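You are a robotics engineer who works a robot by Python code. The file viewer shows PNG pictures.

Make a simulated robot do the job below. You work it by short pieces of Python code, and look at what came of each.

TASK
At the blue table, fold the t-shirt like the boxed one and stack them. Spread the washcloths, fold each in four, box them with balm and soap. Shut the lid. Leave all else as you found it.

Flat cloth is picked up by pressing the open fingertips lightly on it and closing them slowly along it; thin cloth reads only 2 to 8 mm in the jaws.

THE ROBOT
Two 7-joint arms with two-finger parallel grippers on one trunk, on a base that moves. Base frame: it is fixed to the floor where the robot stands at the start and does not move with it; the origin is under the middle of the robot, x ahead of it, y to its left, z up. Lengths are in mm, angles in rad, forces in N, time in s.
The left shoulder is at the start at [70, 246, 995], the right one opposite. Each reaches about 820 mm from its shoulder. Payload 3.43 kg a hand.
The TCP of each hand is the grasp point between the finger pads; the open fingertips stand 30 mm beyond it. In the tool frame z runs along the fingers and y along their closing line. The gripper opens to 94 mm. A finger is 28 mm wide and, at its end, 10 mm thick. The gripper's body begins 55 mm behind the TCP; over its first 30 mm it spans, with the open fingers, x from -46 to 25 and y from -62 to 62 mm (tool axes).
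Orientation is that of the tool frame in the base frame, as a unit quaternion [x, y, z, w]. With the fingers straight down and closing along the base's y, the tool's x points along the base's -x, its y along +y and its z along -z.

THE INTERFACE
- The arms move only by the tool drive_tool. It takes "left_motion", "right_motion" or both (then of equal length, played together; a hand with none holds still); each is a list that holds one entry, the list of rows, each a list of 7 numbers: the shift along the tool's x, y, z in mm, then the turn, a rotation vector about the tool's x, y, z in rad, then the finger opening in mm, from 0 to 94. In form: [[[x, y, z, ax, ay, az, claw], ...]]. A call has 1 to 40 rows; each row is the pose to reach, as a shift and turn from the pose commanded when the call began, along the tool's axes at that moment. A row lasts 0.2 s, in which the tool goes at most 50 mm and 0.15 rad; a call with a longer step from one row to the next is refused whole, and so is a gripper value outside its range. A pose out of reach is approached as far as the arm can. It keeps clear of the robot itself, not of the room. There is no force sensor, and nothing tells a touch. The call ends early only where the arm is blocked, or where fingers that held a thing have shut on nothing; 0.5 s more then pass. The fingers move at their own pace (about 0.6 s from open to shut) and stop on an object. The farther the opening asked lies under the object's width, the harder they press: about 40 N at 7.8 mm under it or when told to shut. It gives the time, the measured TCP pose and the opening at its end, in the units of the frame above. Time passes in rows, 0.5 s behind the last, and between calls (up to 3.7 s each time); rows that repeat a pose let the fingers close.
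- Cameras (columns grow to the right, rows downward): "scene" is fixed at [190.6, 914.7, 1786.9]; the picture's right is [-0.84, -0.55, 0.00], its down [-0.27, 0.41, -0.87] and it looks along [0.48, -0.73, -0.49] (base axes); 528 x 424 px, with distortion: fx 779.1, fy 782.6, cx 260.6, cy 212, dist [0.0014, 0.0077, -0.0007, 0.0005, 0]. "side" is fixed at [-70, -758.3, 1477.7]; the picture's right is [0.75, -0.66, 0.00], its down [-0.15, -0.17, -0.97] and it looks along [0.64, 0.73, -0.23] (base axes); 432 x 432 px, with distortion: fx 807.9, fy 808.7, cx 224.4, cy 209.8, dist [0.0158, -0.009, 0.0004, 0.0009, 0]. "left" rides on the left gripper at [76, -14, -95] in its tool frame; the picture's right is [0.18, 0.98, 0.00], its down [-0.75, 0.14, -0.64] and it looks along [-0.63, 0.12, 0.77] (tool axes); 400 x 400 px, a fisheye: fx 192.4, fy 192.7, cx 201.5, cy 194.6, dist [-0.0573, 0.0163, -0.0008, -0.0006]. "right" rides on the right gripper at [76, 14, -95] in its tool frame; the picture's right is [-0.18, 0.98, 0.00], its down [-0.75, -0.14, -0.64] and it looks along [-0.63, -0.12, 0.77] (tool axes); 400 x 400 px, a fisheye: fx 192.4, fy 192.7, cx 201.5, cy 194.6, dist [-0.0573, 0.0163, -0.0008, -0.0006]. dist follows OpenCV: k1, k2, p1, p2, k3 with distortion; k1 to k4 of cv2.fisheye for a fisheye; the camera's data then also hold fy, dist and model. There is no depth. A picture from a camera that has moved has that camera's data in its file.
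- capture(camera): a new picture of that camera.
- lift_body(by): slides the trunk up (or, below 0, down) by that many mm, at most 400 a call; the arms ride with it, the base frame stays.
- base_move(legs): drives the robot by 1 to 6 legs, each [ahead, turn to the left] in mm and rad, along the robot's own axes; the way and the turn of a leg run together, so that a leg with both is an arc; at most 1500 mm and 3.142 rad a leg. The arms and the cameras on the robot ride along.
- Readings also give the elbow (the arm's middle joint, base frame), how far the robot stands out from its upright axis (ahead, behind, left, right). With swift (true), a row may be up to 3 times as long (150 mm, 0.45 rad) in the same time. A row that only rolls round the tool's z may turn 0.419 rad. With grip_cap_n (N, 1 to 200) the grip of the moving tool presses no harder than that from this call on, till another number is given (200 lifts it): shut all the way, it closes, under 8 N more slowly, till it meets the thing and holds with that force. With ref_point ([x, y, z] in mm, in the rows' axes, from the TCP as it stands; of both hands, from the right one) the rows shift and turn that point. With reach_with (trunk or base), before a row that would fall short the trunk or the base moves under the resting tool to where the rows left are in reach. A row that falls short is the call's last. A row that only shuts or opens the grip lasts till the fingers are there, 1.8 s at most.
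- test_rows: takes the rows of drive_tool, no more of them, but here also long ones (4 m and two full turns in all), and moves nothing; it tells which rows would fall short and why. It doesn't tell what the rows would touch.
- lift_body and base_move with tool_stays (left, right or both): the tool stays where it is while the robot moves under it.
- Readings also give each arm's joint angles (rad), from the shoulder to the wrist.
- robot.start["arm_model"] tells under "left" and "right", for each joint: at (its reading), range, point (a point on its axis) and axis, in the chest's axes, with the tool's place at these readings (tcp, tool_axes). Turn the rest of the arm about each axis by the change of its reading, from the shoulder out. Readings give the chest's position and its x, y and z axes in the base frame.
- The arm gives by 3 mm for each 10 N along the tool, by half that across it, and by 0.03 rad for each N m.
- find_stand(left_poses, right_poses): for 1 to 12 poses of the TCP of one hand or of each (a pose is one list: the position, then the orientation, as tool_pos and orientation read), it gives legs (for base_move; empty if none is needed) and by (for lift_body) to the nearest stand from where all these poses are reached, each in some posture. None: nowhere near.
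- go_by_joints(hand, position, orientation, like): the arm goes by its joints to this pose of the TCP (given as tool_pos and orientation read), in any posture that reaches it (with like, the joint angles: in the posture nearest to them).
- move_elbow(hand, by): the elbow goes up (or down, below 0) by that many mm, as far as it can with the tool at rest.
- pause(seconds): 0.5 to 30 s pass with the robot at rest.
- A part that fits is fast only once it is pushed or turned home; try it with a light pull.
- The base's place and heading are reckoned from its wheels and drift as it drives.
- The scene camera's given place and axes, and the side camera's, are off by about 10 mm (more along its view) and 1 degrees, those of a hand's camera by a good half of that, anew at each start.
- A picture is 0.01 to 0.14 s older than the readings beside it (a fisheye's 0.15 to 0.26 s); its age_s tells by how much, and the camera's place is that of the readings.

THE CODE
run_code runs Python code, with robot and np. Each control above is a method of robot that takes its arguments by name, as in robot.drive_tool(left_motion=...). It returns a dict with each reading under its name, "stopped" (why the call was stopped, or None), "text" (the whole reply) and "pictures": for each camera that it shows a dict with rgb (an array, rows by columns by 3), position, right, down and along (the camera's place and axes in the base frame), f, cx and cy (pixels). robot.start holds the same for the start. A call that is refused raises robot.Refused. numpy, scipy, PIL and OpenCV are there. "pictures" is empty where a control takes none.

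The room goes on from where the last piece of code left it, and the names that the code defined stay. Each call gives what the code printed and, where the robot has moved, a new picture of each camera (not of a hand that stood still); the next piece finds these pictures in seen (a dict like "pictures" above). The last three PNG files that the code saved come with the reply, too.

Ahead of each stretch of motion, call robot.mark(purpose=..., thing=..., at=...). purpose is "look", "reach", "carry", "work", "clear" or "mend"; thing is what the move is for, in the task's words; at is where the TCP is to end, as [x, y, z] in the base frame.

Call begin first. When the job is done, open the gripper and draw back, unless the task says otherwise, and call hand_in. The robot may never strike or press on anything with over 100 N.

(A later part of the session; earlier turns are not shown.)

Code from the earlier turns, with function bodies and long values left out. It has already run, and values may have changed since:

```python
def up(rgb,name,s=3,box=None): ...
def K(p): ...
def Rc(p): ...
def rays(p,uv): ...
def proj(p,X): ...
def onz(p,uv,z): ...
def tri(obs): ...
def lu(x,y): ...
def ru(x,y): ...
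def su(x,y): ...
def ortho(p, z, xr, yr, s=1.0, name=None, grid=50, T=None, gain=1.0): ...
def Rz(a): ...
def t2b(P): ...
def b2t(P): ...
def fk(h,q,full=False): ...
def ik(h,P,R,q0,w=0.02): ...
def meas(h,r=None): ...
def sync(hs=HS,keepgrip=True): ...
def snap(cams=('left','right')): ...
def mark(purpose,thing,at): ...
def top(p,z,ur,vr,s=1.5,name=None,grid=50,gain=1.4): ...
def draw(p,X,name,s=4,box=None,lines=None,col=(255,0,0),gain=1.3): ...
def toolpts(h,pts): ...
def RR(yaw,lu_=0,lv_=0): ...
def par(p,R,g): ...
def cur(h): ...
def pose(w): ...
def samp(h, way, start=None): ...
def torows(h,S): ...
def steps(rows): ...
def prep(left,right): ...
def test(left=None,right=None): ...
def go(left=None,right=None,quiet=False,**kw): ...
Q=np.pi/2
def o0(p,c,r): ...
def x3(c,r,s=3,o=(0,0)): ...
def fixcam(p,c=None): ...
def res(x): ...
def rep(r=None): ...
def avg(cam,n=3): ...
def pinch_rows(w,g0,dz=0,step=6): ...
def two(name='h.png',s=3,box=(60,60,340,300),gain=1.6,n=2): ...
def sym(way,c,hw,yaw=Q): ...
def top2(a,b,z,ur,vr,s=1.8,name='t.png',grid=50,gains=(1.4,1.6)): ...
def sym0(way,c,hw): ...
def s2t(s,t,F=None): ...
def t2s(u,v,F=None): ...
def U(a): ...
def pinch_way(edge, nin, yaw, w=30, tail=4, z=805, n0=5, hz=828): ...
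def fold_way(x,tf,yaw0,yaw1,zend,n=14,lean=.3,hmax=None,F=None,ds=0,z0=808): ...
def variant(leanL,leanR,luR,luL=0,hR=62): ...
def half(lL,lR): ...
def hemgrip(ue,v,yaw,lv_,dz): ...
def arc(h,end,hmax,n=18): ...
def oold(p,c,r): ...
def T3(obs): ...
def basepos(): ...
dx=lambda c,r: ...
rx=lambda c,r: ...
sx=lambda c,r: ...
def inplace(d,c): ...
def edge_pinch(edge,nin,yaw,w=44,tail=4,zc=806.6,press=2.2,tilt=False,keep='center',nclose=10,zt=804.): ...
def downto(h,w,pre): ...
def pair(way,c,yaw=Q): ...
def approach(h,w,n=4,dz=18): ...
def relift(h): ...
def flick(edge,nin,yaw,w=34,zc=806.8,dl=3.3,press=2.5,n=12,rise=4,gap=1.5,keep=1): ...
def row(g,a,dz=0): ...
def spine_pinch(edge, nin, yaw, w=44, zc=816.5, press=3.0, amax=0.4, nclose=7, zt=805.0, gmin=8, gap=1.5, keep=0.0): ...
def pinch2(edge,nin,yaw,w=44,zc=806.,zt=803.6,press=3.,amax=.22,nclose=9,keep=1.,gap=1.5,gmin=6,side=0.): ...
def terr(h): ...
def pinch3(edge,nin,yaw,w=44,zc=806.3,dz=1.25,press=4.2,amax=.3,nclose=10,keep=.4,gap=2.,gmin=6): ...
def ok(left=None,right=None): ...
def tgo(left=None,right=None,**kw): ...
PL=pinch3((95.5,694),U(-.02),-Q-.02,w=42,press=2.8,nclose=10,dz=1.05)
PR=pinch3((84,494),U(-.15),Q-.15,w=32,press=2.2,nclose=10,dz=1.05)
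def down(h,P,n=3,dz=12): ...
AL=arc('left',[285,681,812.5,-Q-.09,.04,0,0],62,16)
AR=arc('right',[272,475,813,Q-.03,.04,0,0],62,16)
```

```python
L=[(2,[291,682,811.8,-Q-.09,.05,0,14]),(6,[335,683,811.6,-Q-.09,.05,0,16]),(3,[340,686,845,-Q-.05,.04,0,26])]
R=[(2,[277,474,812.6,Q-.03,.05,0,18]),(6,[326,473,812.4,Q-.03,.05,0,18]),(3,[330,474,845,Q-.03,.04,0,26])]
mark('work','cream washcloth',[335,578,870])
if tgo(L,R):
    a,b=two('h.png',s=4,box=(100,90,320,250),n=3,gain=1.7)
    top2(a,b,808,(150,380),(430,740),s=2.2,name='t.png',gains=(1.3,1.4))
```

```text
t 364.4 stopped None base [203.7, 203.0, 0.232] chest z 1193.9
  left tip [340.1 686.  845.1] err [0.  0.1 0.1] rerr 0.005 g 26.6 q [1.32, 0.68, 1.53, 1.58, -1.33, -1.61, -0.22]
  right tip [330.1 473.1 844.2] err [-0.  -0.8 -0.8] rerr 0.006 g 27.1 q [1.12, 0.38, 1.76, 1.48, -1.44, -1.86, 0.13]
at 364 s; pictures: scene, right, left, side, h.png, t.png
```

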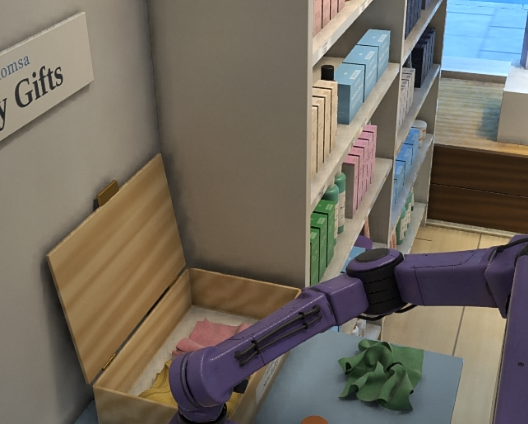

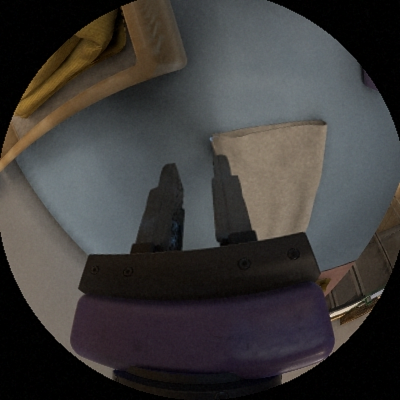

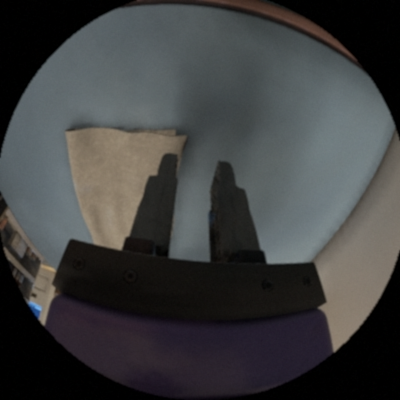

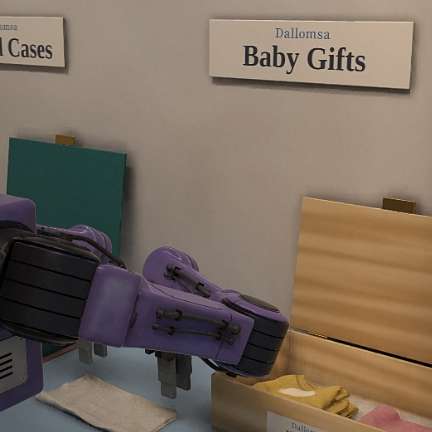

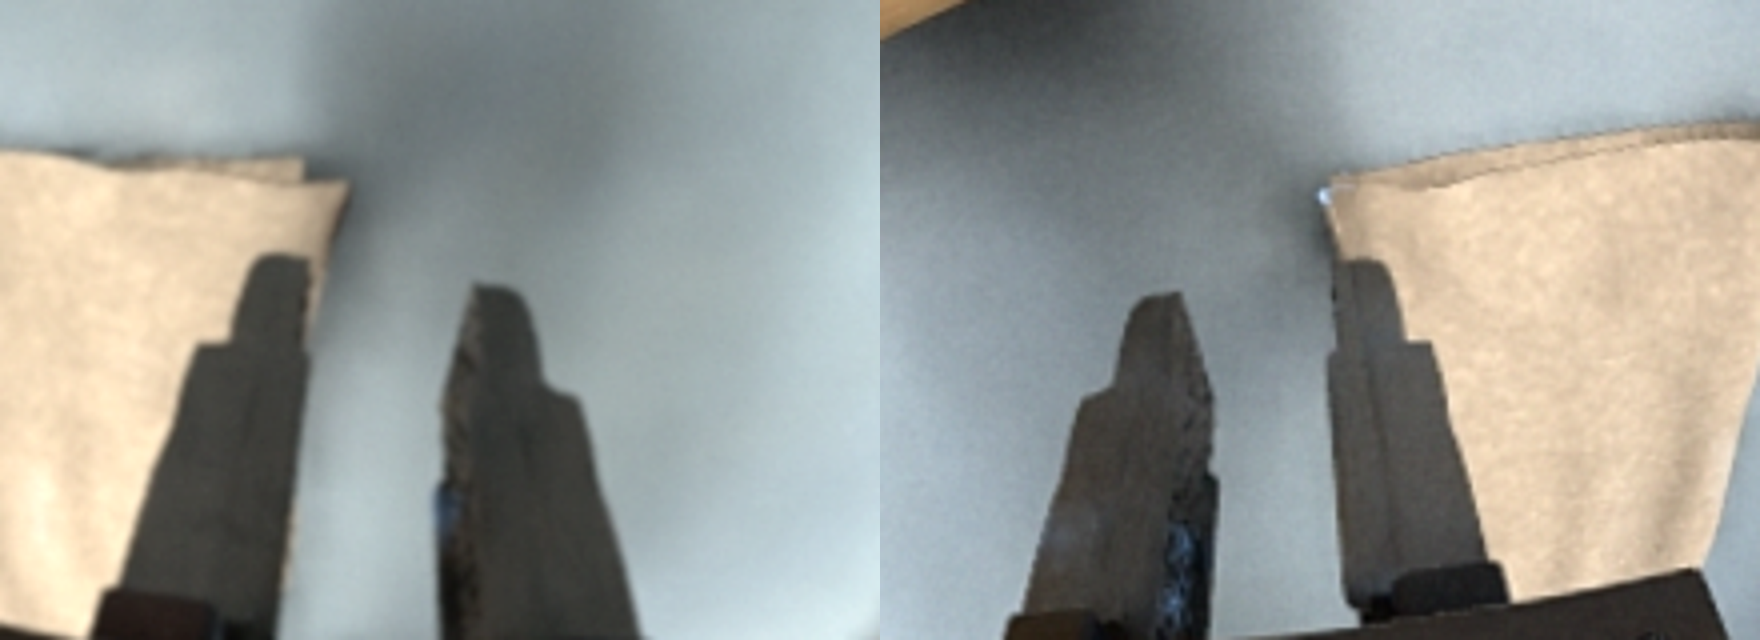

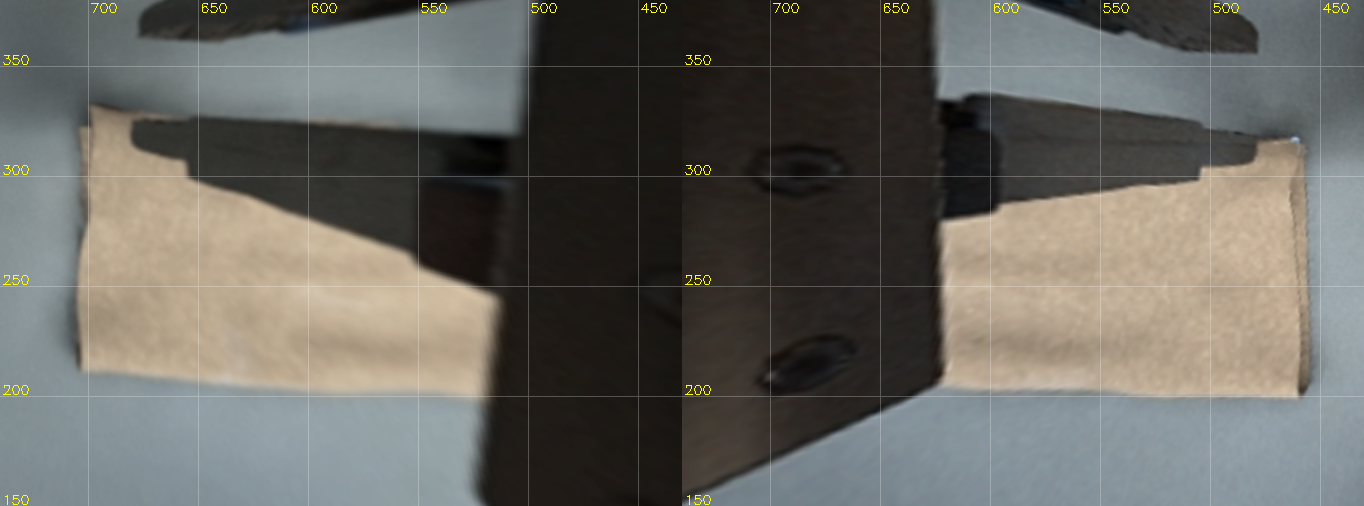

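```python
P2=pinch3((265,704),(0,-1),0,w=40,zc=808.2,dz=2.9,press=3.,nclose=10,keep=.6)
w=P2[0].copy(); w[2]+=14
L=[(8,[300,690,858,-.8,.03,-.03,34]),(9,w),(3,P2[0])]
R=[(8,[270,420,900,0.95,.05,0,36]),(9,[215,320,915,0.1,0,0,46])]
mark('reach','cream washcloth',[265,686,832])
if tgo(L,R):
    print(terr('left'))
    a,b=avg('left',3),avg('right',3)
    draw(a,None,'l.png',s=4,box=(80,70,320,240),gain=1.7)
    top2(a,b,808,(150,380),(430,740),s=2.2,name='t.png',gains=(1.3,1.4))
```

```text
t 368.6 stopped None base [203.7, 203.0, 0.232] chest z 1194.9
  left tip [265.  685.6 806.4] err [ 0.  -0.5  2.5] rerr 0.002 g 39.6 q [1.31, 0.81, 1.38, 1.81, -1.41, -1.42, 1.44]
  right tip [214.8 319.6 914.6] err [-0.2 -0.2 -0.4] rerr 0.008 g 45.8 q [1.27, 1.07, 1.68, 2.18, -1.18, -1.86, 1.61]
[806.4   2.5  -2.1   0.3   1.1]
at 369 s; pictures: scene, right, left, side, l.png, t.png
```

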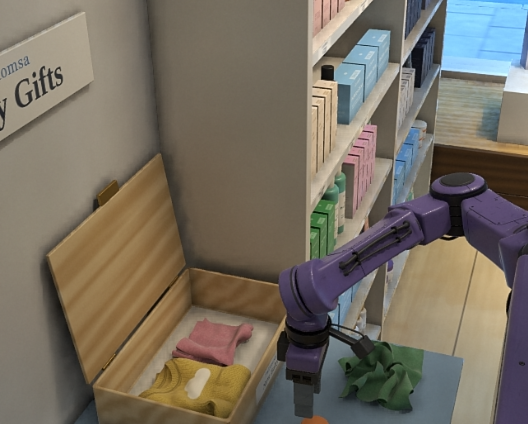

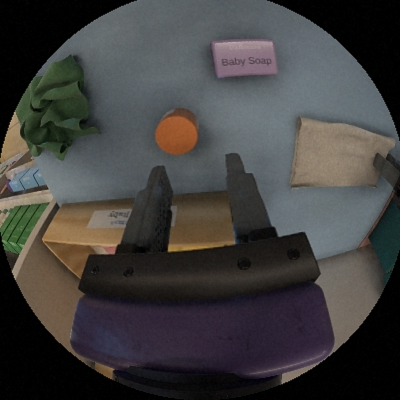

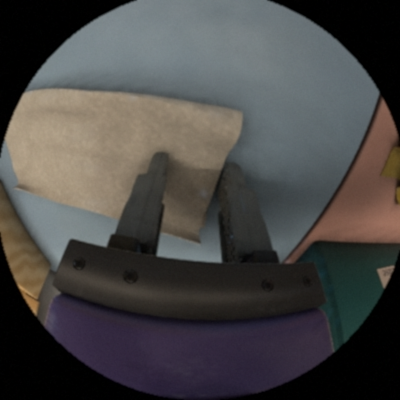

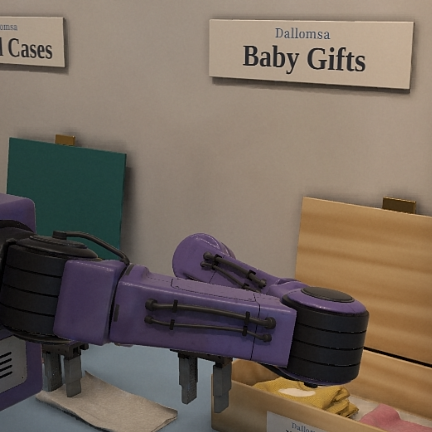

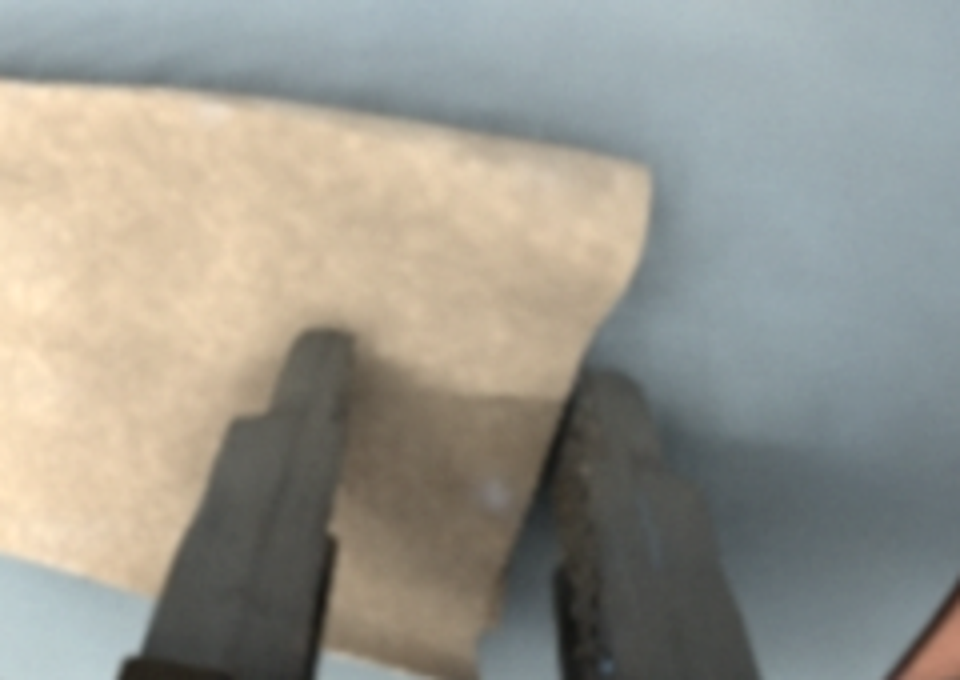

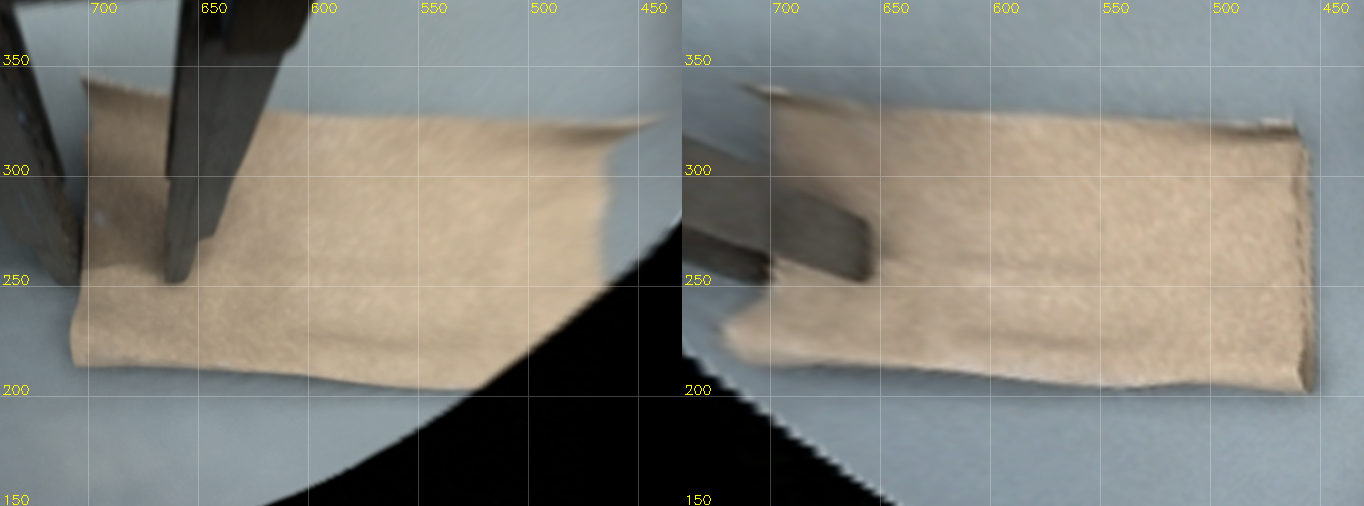

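```python
G_view2=b
P2=pinch3((265,704),(0,-1),0,w=40,zc=807.6,dz=2.6,press=2.8,nclose=10,keep=.6)
if tgo(P2,None):
    a,b=avg('left',3),avg('right',3)
    draw(a,None,'l.png',s=4,box=(80,70,320,240),gain=1.7)
    top2(a,b,808,(150,380),(430,740),s=2.2,name='t.png',gains=(1.3,1.4))
```

```text
t 376.1 stopped None base [203.7, 203.0, 0.232] chest z 1194.8
  left tip [265.1 676.8 806.9] err [0.1 1.  2.5] rerr 0.003 g 4.3 q [1.25, 0.86, 1.44, 1.82, -1.39, -1.32, 1.33]
  right tip [214.8 320.  914.6] err [-0.1  0.2 -0.4] rerr 0.008 g 45.8 q [1.27, 1.07, 1.68, 2.18, -1.18, -1.86, 1.61]
at 376 s; pictures: scene, left, side, l.png, t.png
```

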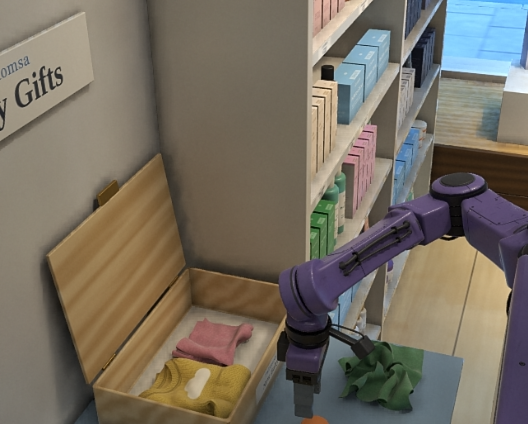

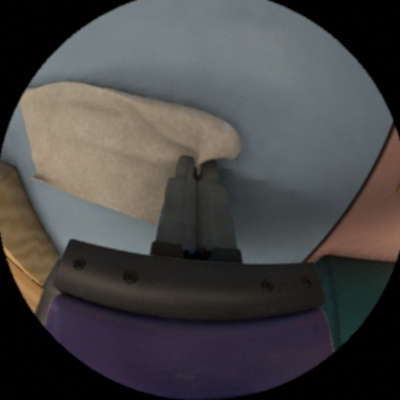

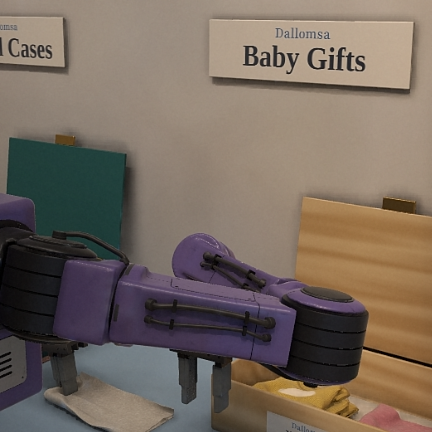

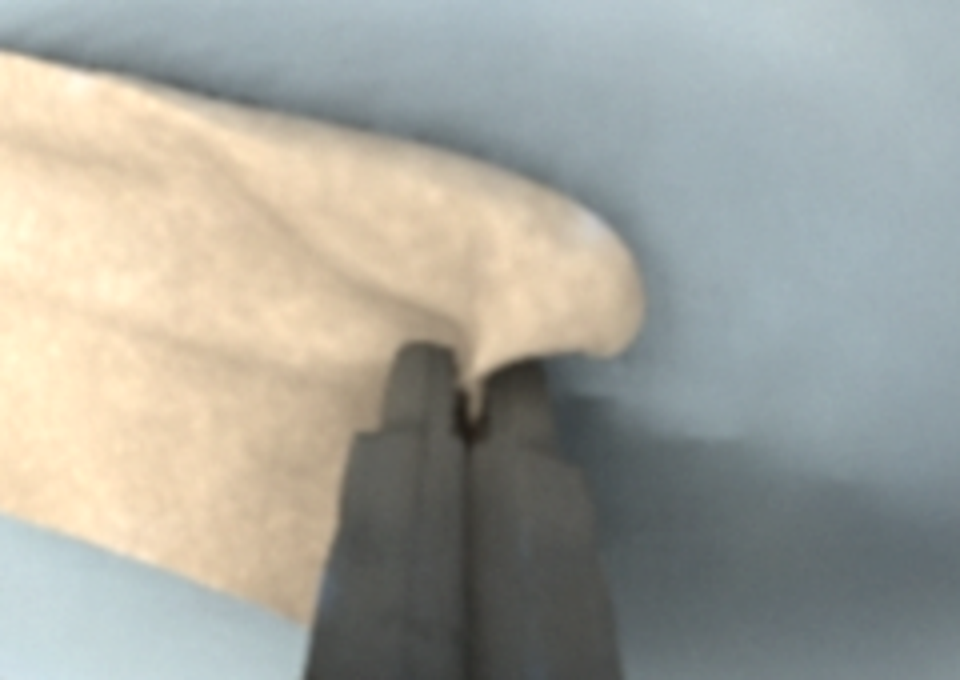

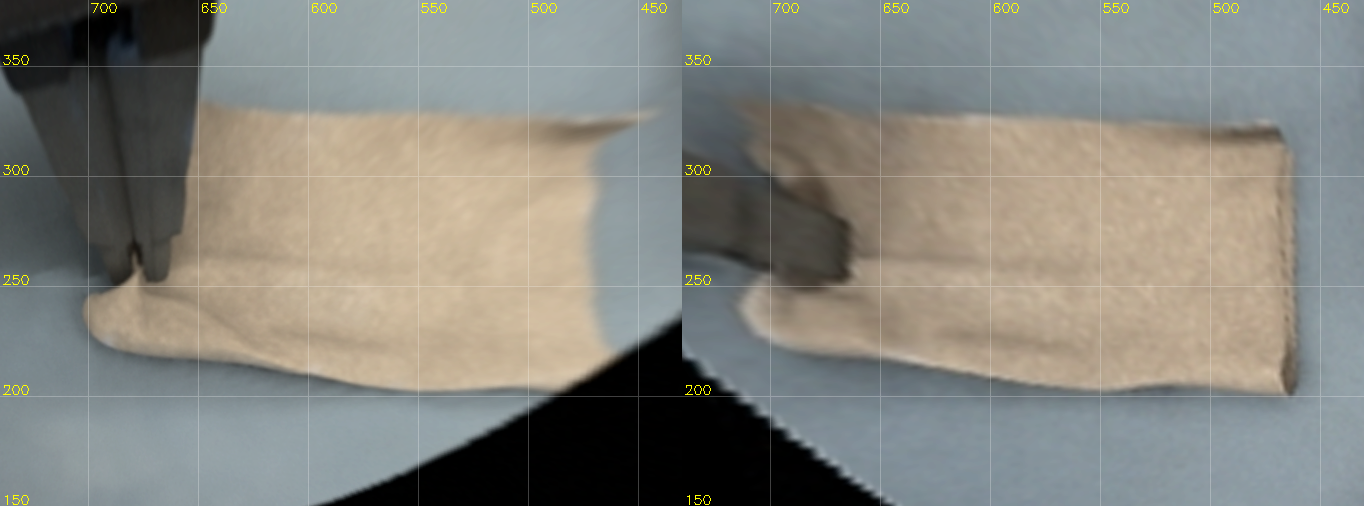

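```python
AL=arc('left',[263,499,817,0,0,-0.06,0],68,18)
mark('work','cream washcloth',[263,499,842])
if tgo(AL[:6],None):
    a,b=avg('left',3),avg('right',3); sd=avg('side',3)
    draw(a,None,'l.png',s=4,box=(80,70,320,240),gain=1.7)
    draw(sd,None,'d.png',s=7,box=(20,320,190,432),gain=1.6)
```

```text
t 377.8 stopped None base [203.7, 203.0, 0.232] chest z 1194.4
  left tip [264.8 641.2 861.4] err [ 0.2 -0.6  0.9] rerr 0.002 g 4.3 q [1.37, 0.79, 1.45, 1.88, -1.29, -1.46, 1.5]
  right tip [215.5 319.4 914.2] err [ 0.6 -0.4 -0.8] rerr 0.008 g 45.8 q [1.27, 1.07, 1.68, 2.18, -1.18, -1.86, 1.61]
at 378 s; pictures: scene, left, side, l.png, d.png
```

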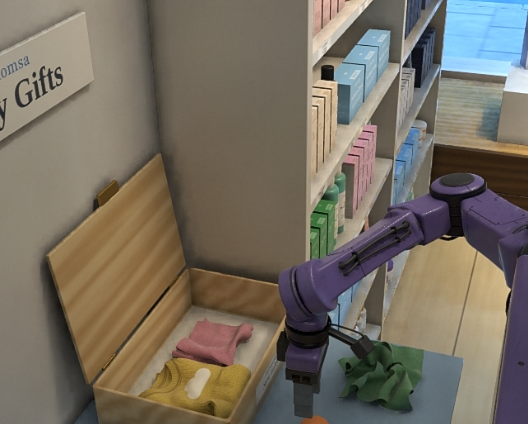

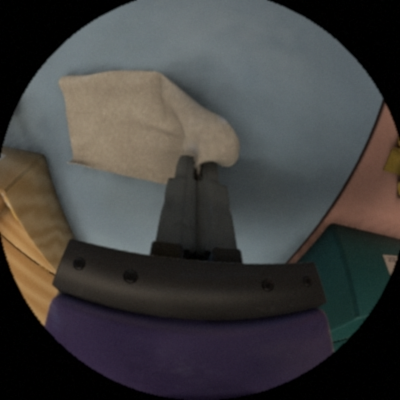

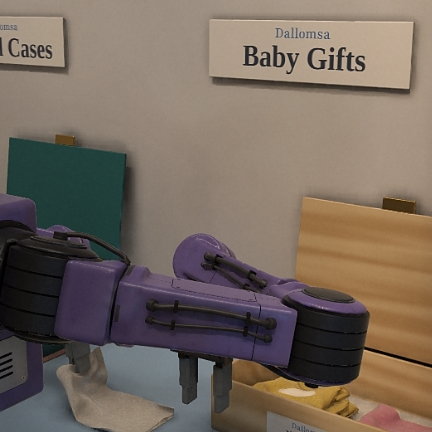

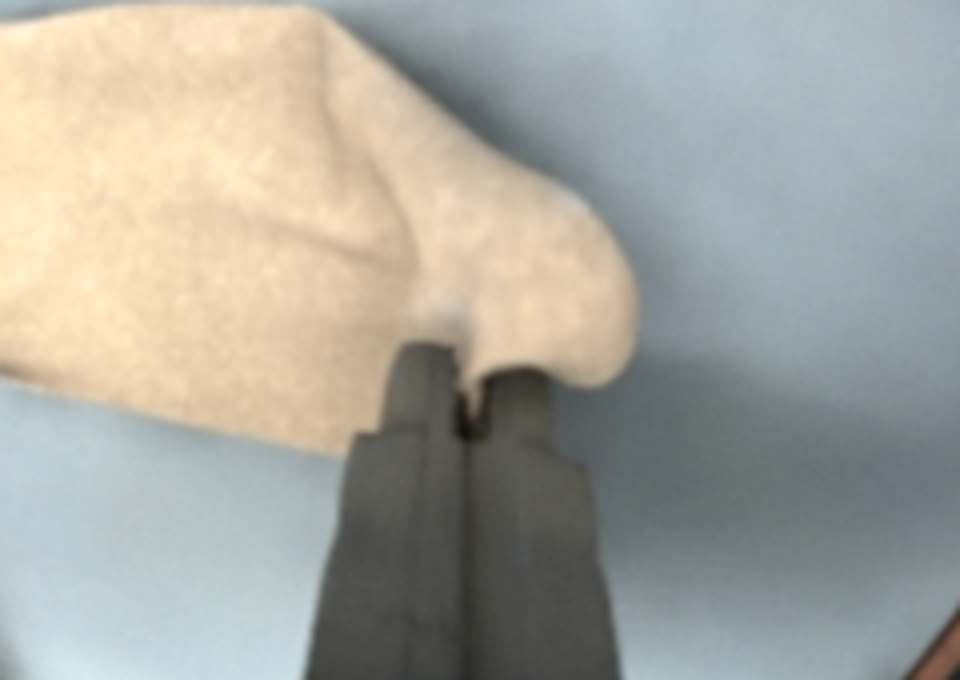

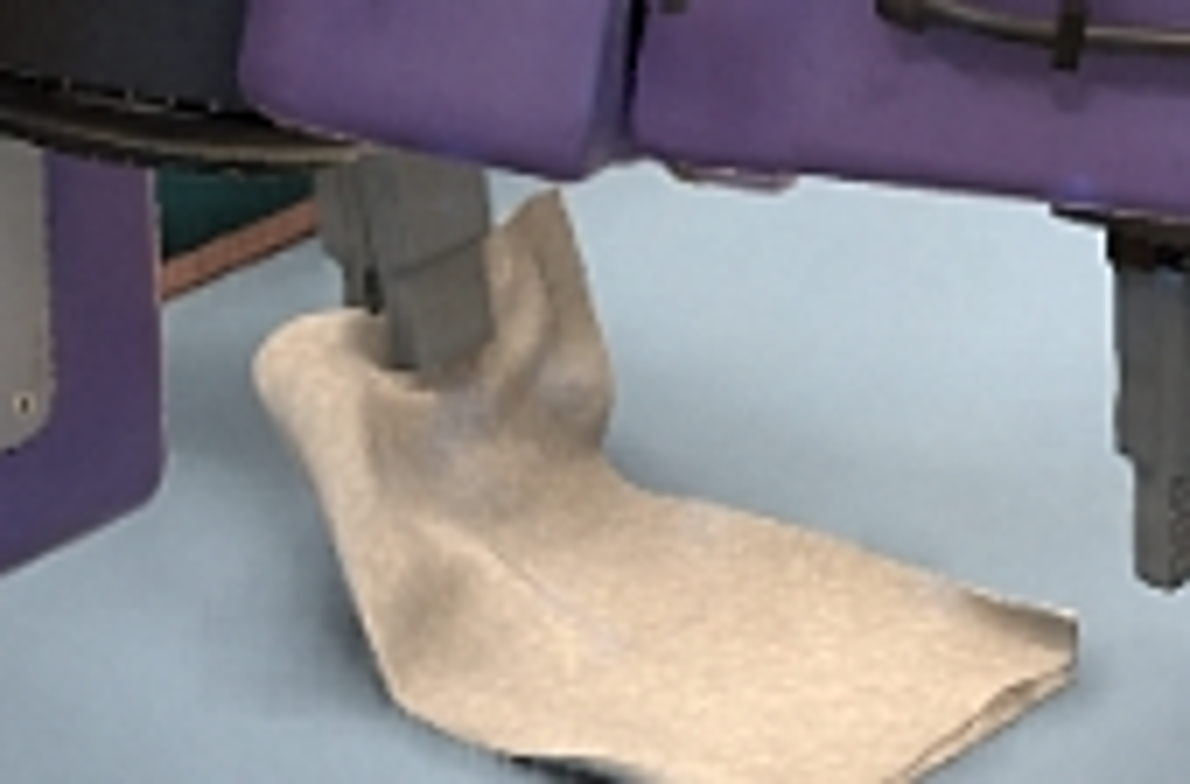

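```python
if tgo(AL[6:],None):
    a,b=avg('left',3),avg('right',3); sd=avg('side',3)
    draw(a,None,'l.png',s=4,box=(120,60,360,260),gain=1.7)
    draw(sd,None,'d.png',s=7,box=(40,320,210,432),gain=1.6)
    top2(a,b,810,(170,370),(430,640),s=3.2,name='t.png',gains=(1.3,1.4))
```

```text
t 380.6 stopped None base [203.7, 203.0, 0.232] chest z 1195.4
  left tip [263.6 498.5 817.9] err [ 0.5 -0.3  0.8] rerr 0.006 g 4.3 q [1.34, 0.27, 1.38, 1.54, -1.35, -1.48, 1.74]
  right tip [215.5 319.7 914.3] err [ 0.5 -0.1 -0.7] rerr 0.008 g 45.8 q [1.27, 1.07, 1.68, 2.18, -1.18, -1.86, 1.61]
at 381 s; pictures: scene, left, side, l.png, d.png, t.png
```

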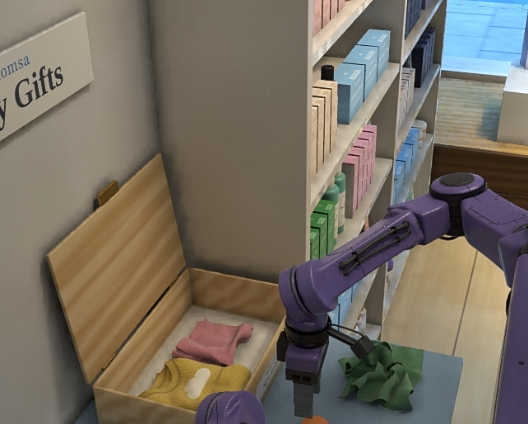

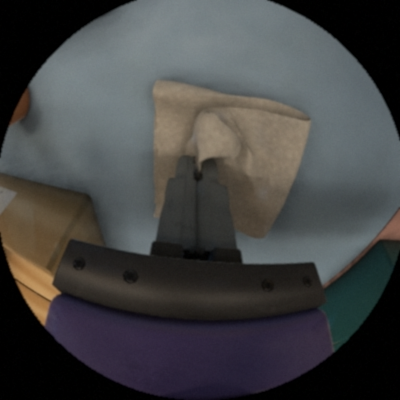

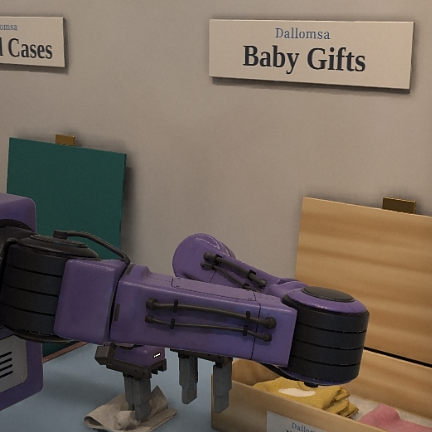

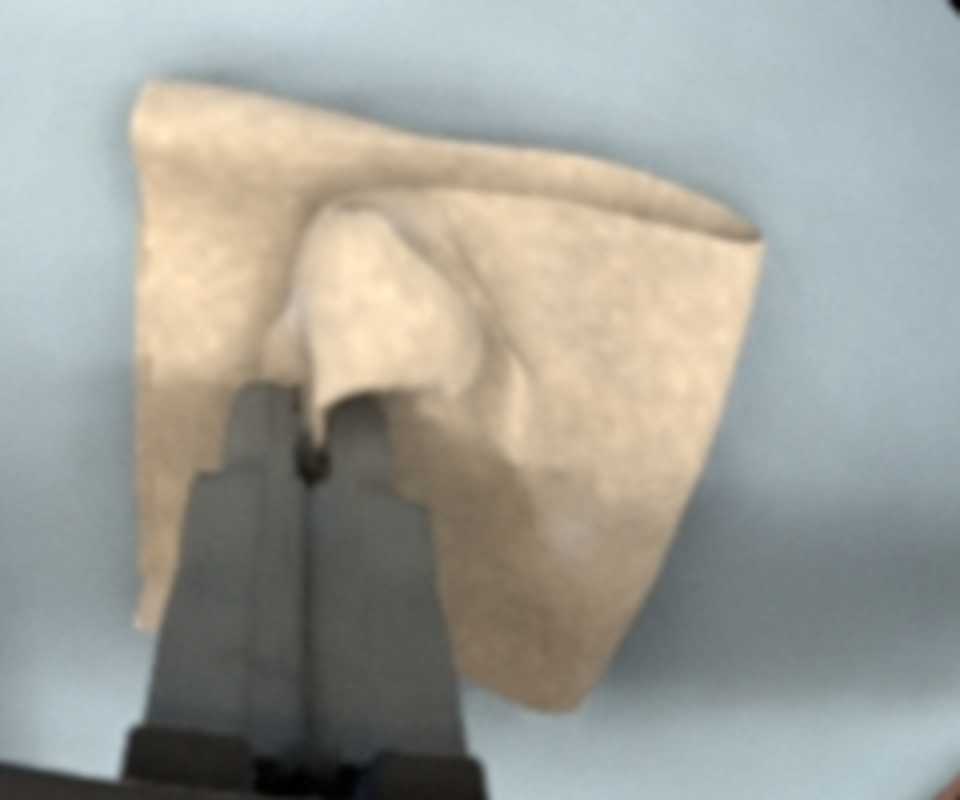

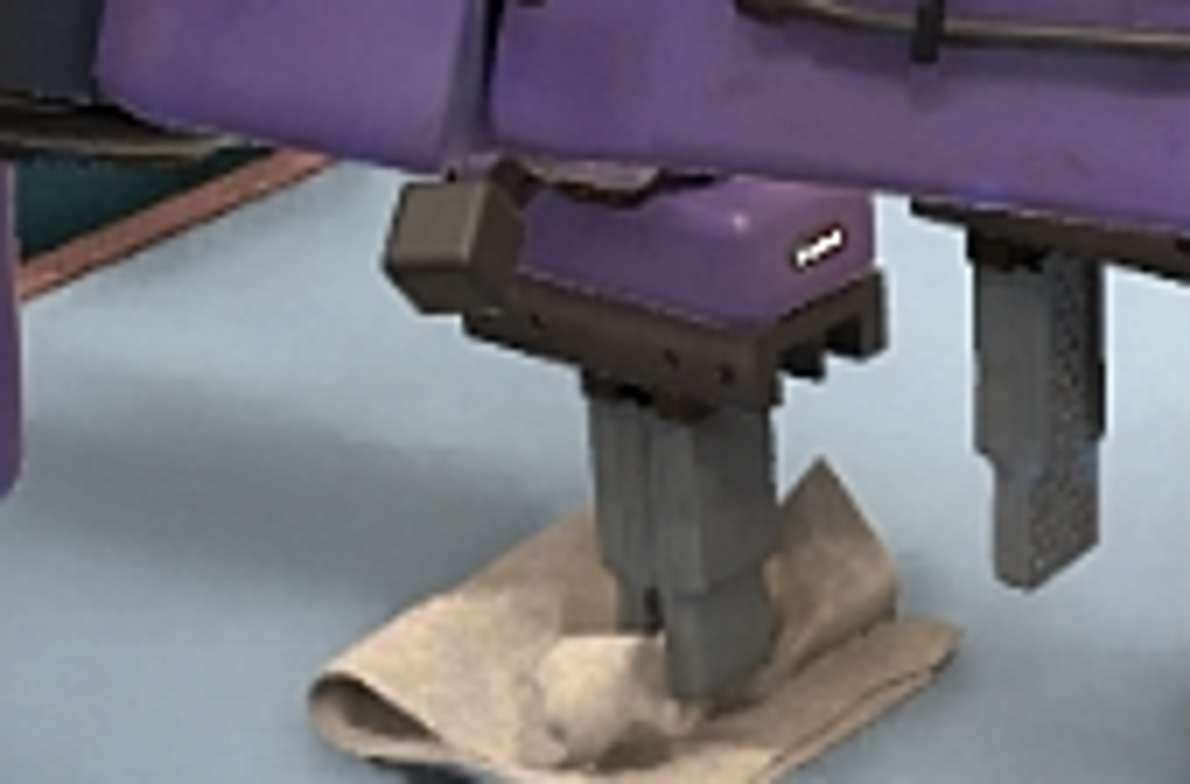

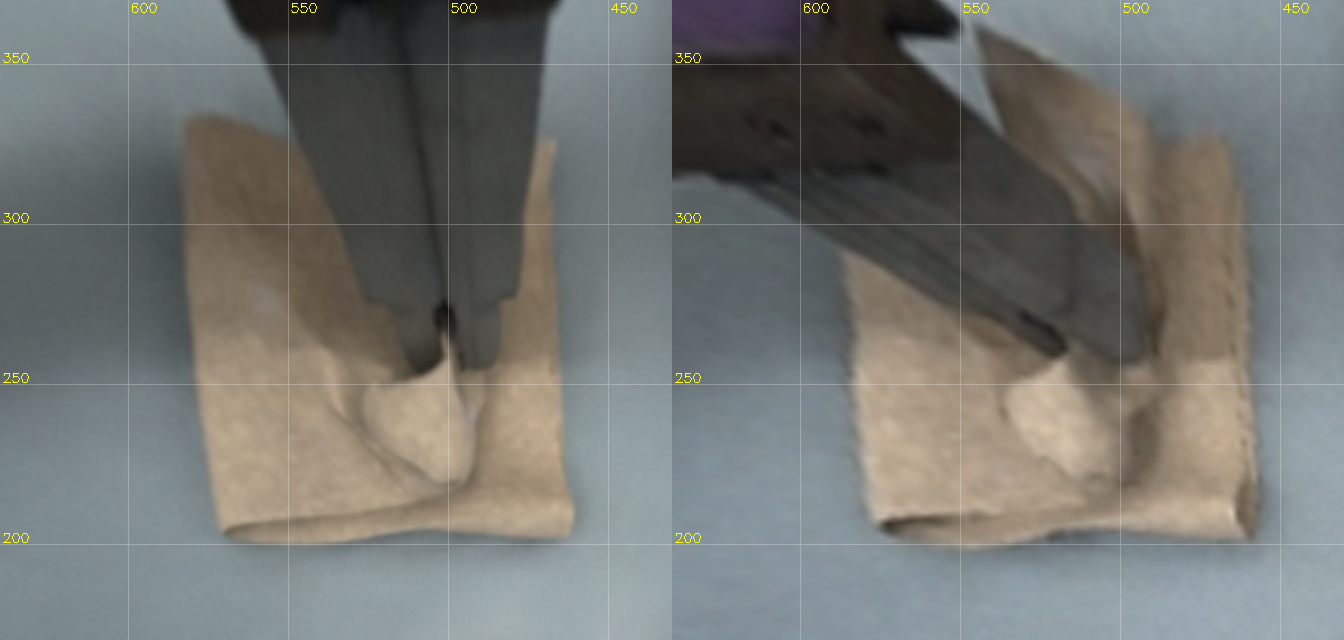

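```python
L=[(2,[262,492,815.8,0,0,-.08,16]),(7,[261,449,815.3,0,0,-.1,18]),(3,[258,450,850,0,0,-.08,24]),(6,[262,560,905,-0.1,0,0,30])]
if tgo(L,None):
    a,b=avg('left',3),avg('right',3); sd=avg('side',3)
    draw(a,None,'l.png',s=5,box=(80,50,280,220),gain=1.6)
    draw(sd,None,'d.png',s=7,box=(40,340,210,432),gain=1.6)
    top2(a,b,812,(170,370),(430,640),s=3.2,name='t.png',gains=(1.3,1.4))
```

```text
t 384.7 stopped None base [203.7, 203.0, 0.232] chest z 1197.8
  left tip [261.8 560.1 905.1] err [-0.1  0.2  0.1] rerr 0.005 g 28.3 q [1.5, 0.46, 1.43, 1.76, -1.15, -1.69, 1.71]
  right tip [215.4 319.8 914.2] err [ 0.5 -0.  -0.8] rerr 0.008 g 45.8 q [1.24, 1.07, 1.7, 2.18, -1.19, -1.87, 1.61]
at 385 s; pictures: scene, left, side, l.png, d.png, t.png
```

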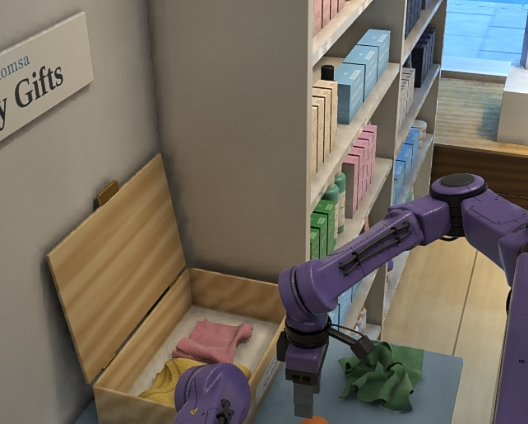

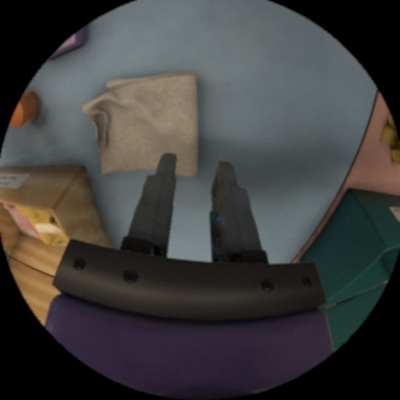

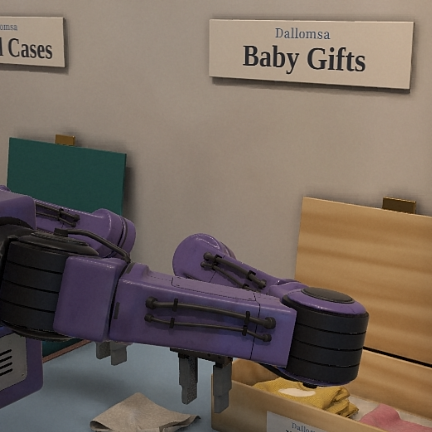

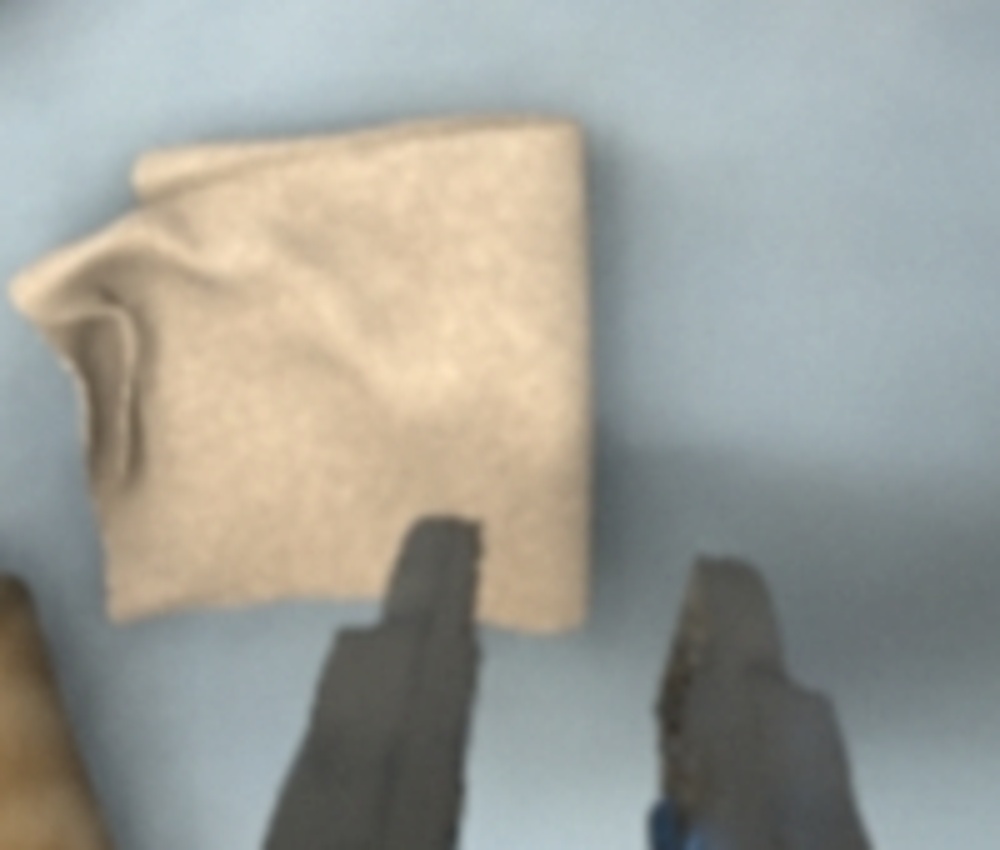

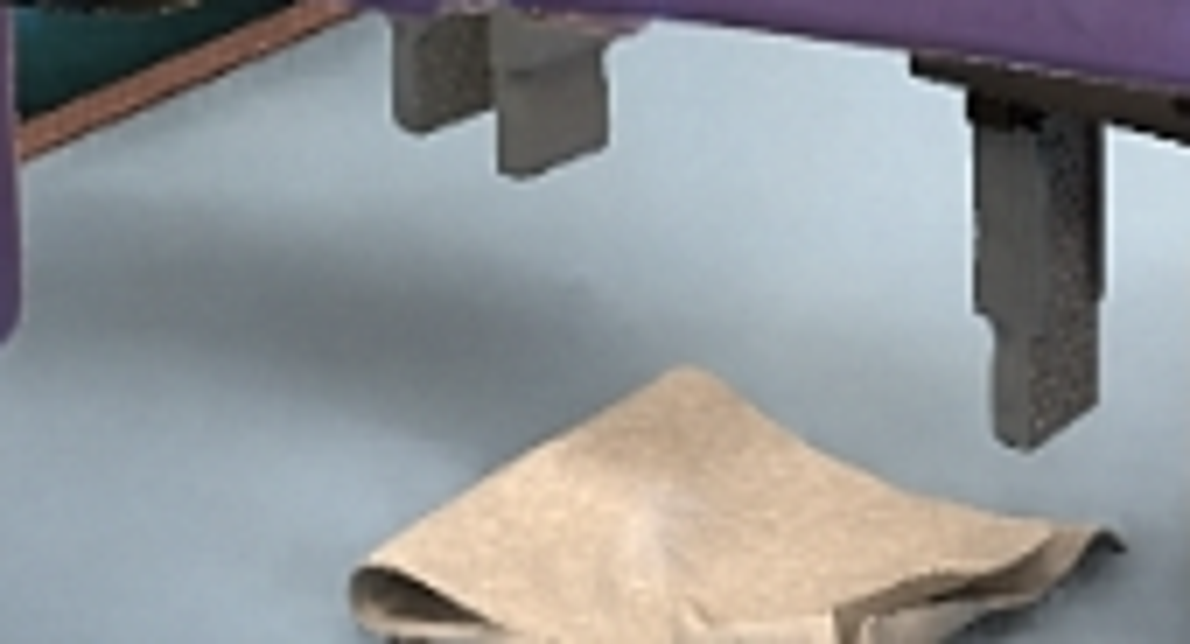

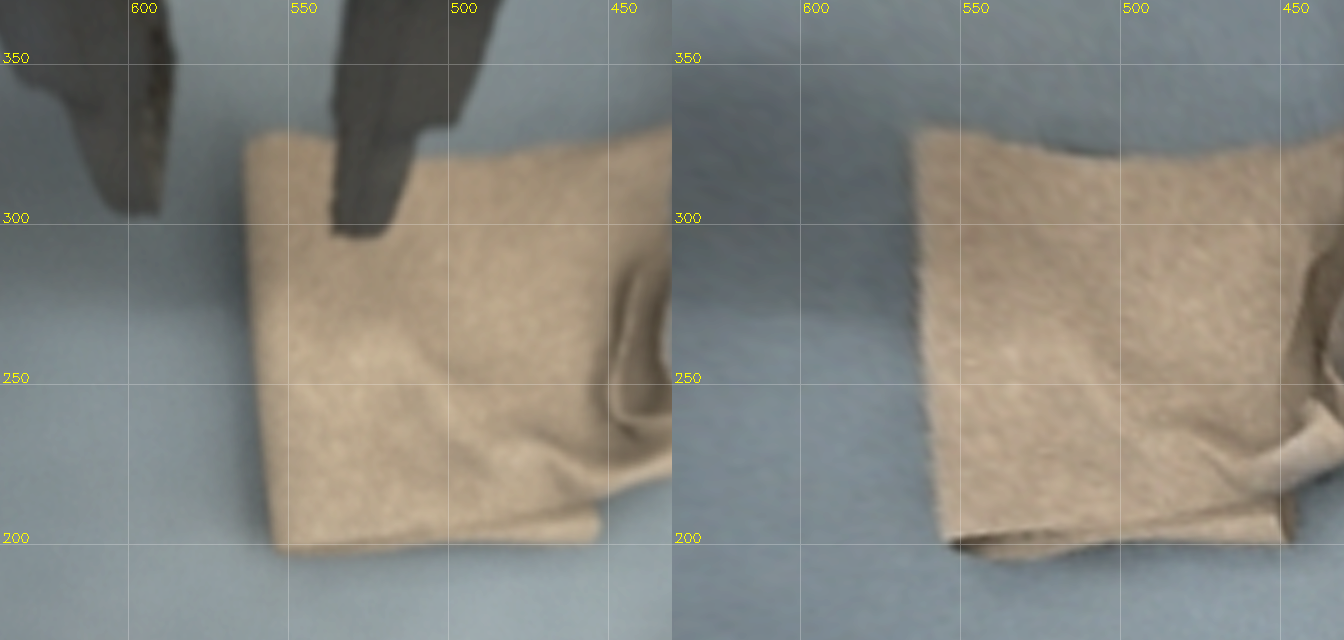

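```python
a,b=avg('left',5),avg('right',5)
top2(a,b,812,(170,370),(390,600),s=3.2,name='t.png',gains=(1.3,1.4))
draw(b,None,'r.png',s=9,box=(255,95,375,205),gain=1.7)
```

```text
at 385 s; pictures: t.png, r.png
```

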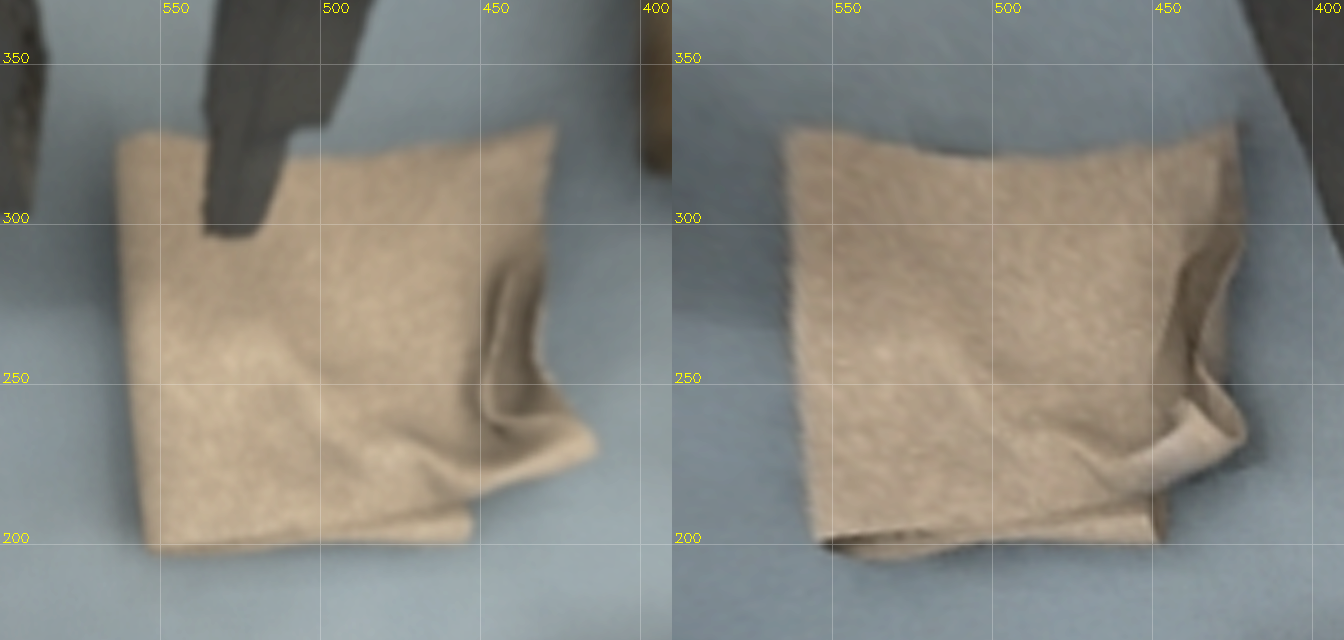

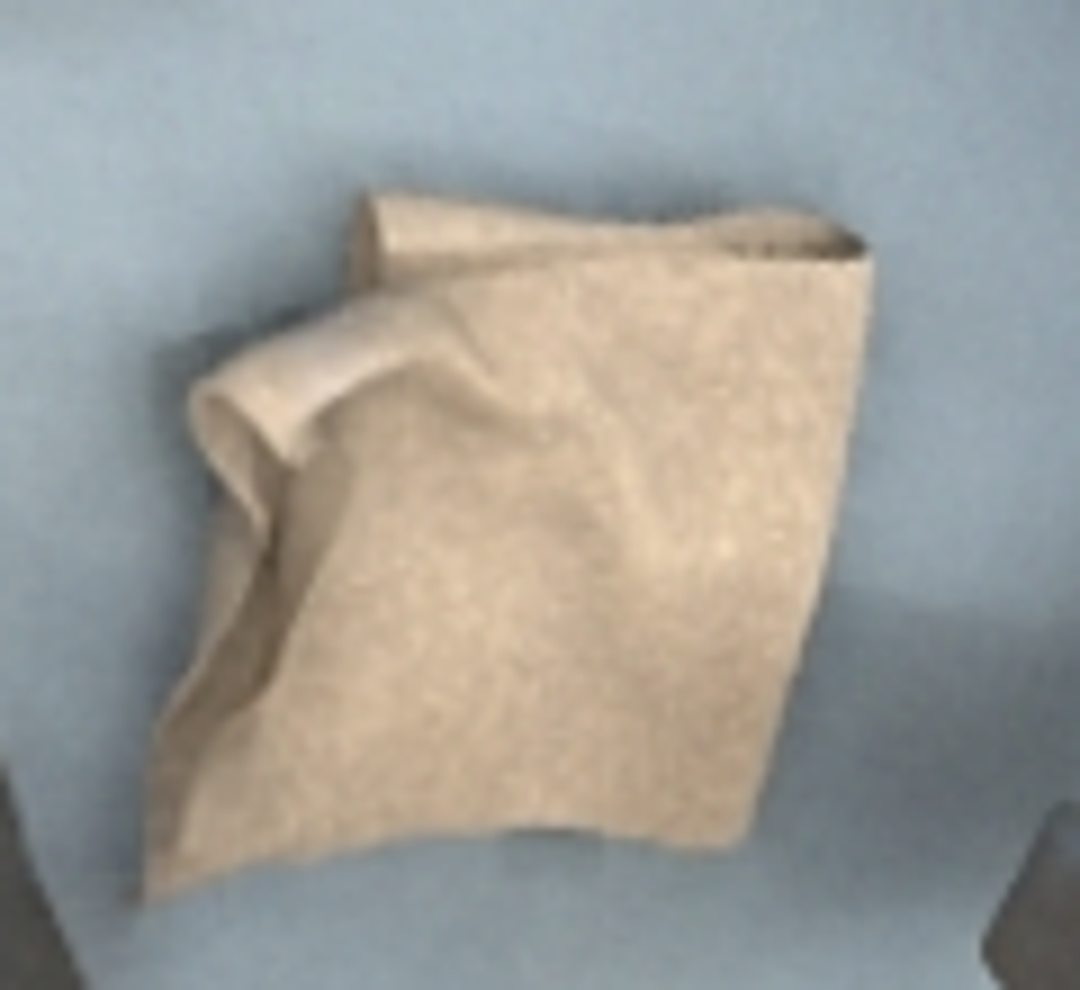

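```python
draw(a,None,'l.png',s=12,box=(76,85,136,180),gain=1.5)
def atu(p,uv,u0):
    A1,A2=b2t(onz(p,uv,800))[0],b2t(onz(p,uv,850))[0]; return A1,A2
for uvL,uvR in [((105.6,130),(290.5,157)),((97,130),(283,159)),((104,111),(286.5,145.5)),((82.5,108),(277,139))]:
    print(T3([(a,uvL),(b,uvR)]))
```

```text
(array([262.9, 447.2, 813.1]), [0.6, 0.6])
(array([263.2, 434.5, 814.7]), [1.0, 1.0])
(array([243.8, 442. , 805. ]), [3.5, 3.5])
(array([230.2, 419.9, 819.3]), [0.9, 0.9])
at 385 s; pictures: l.png
```

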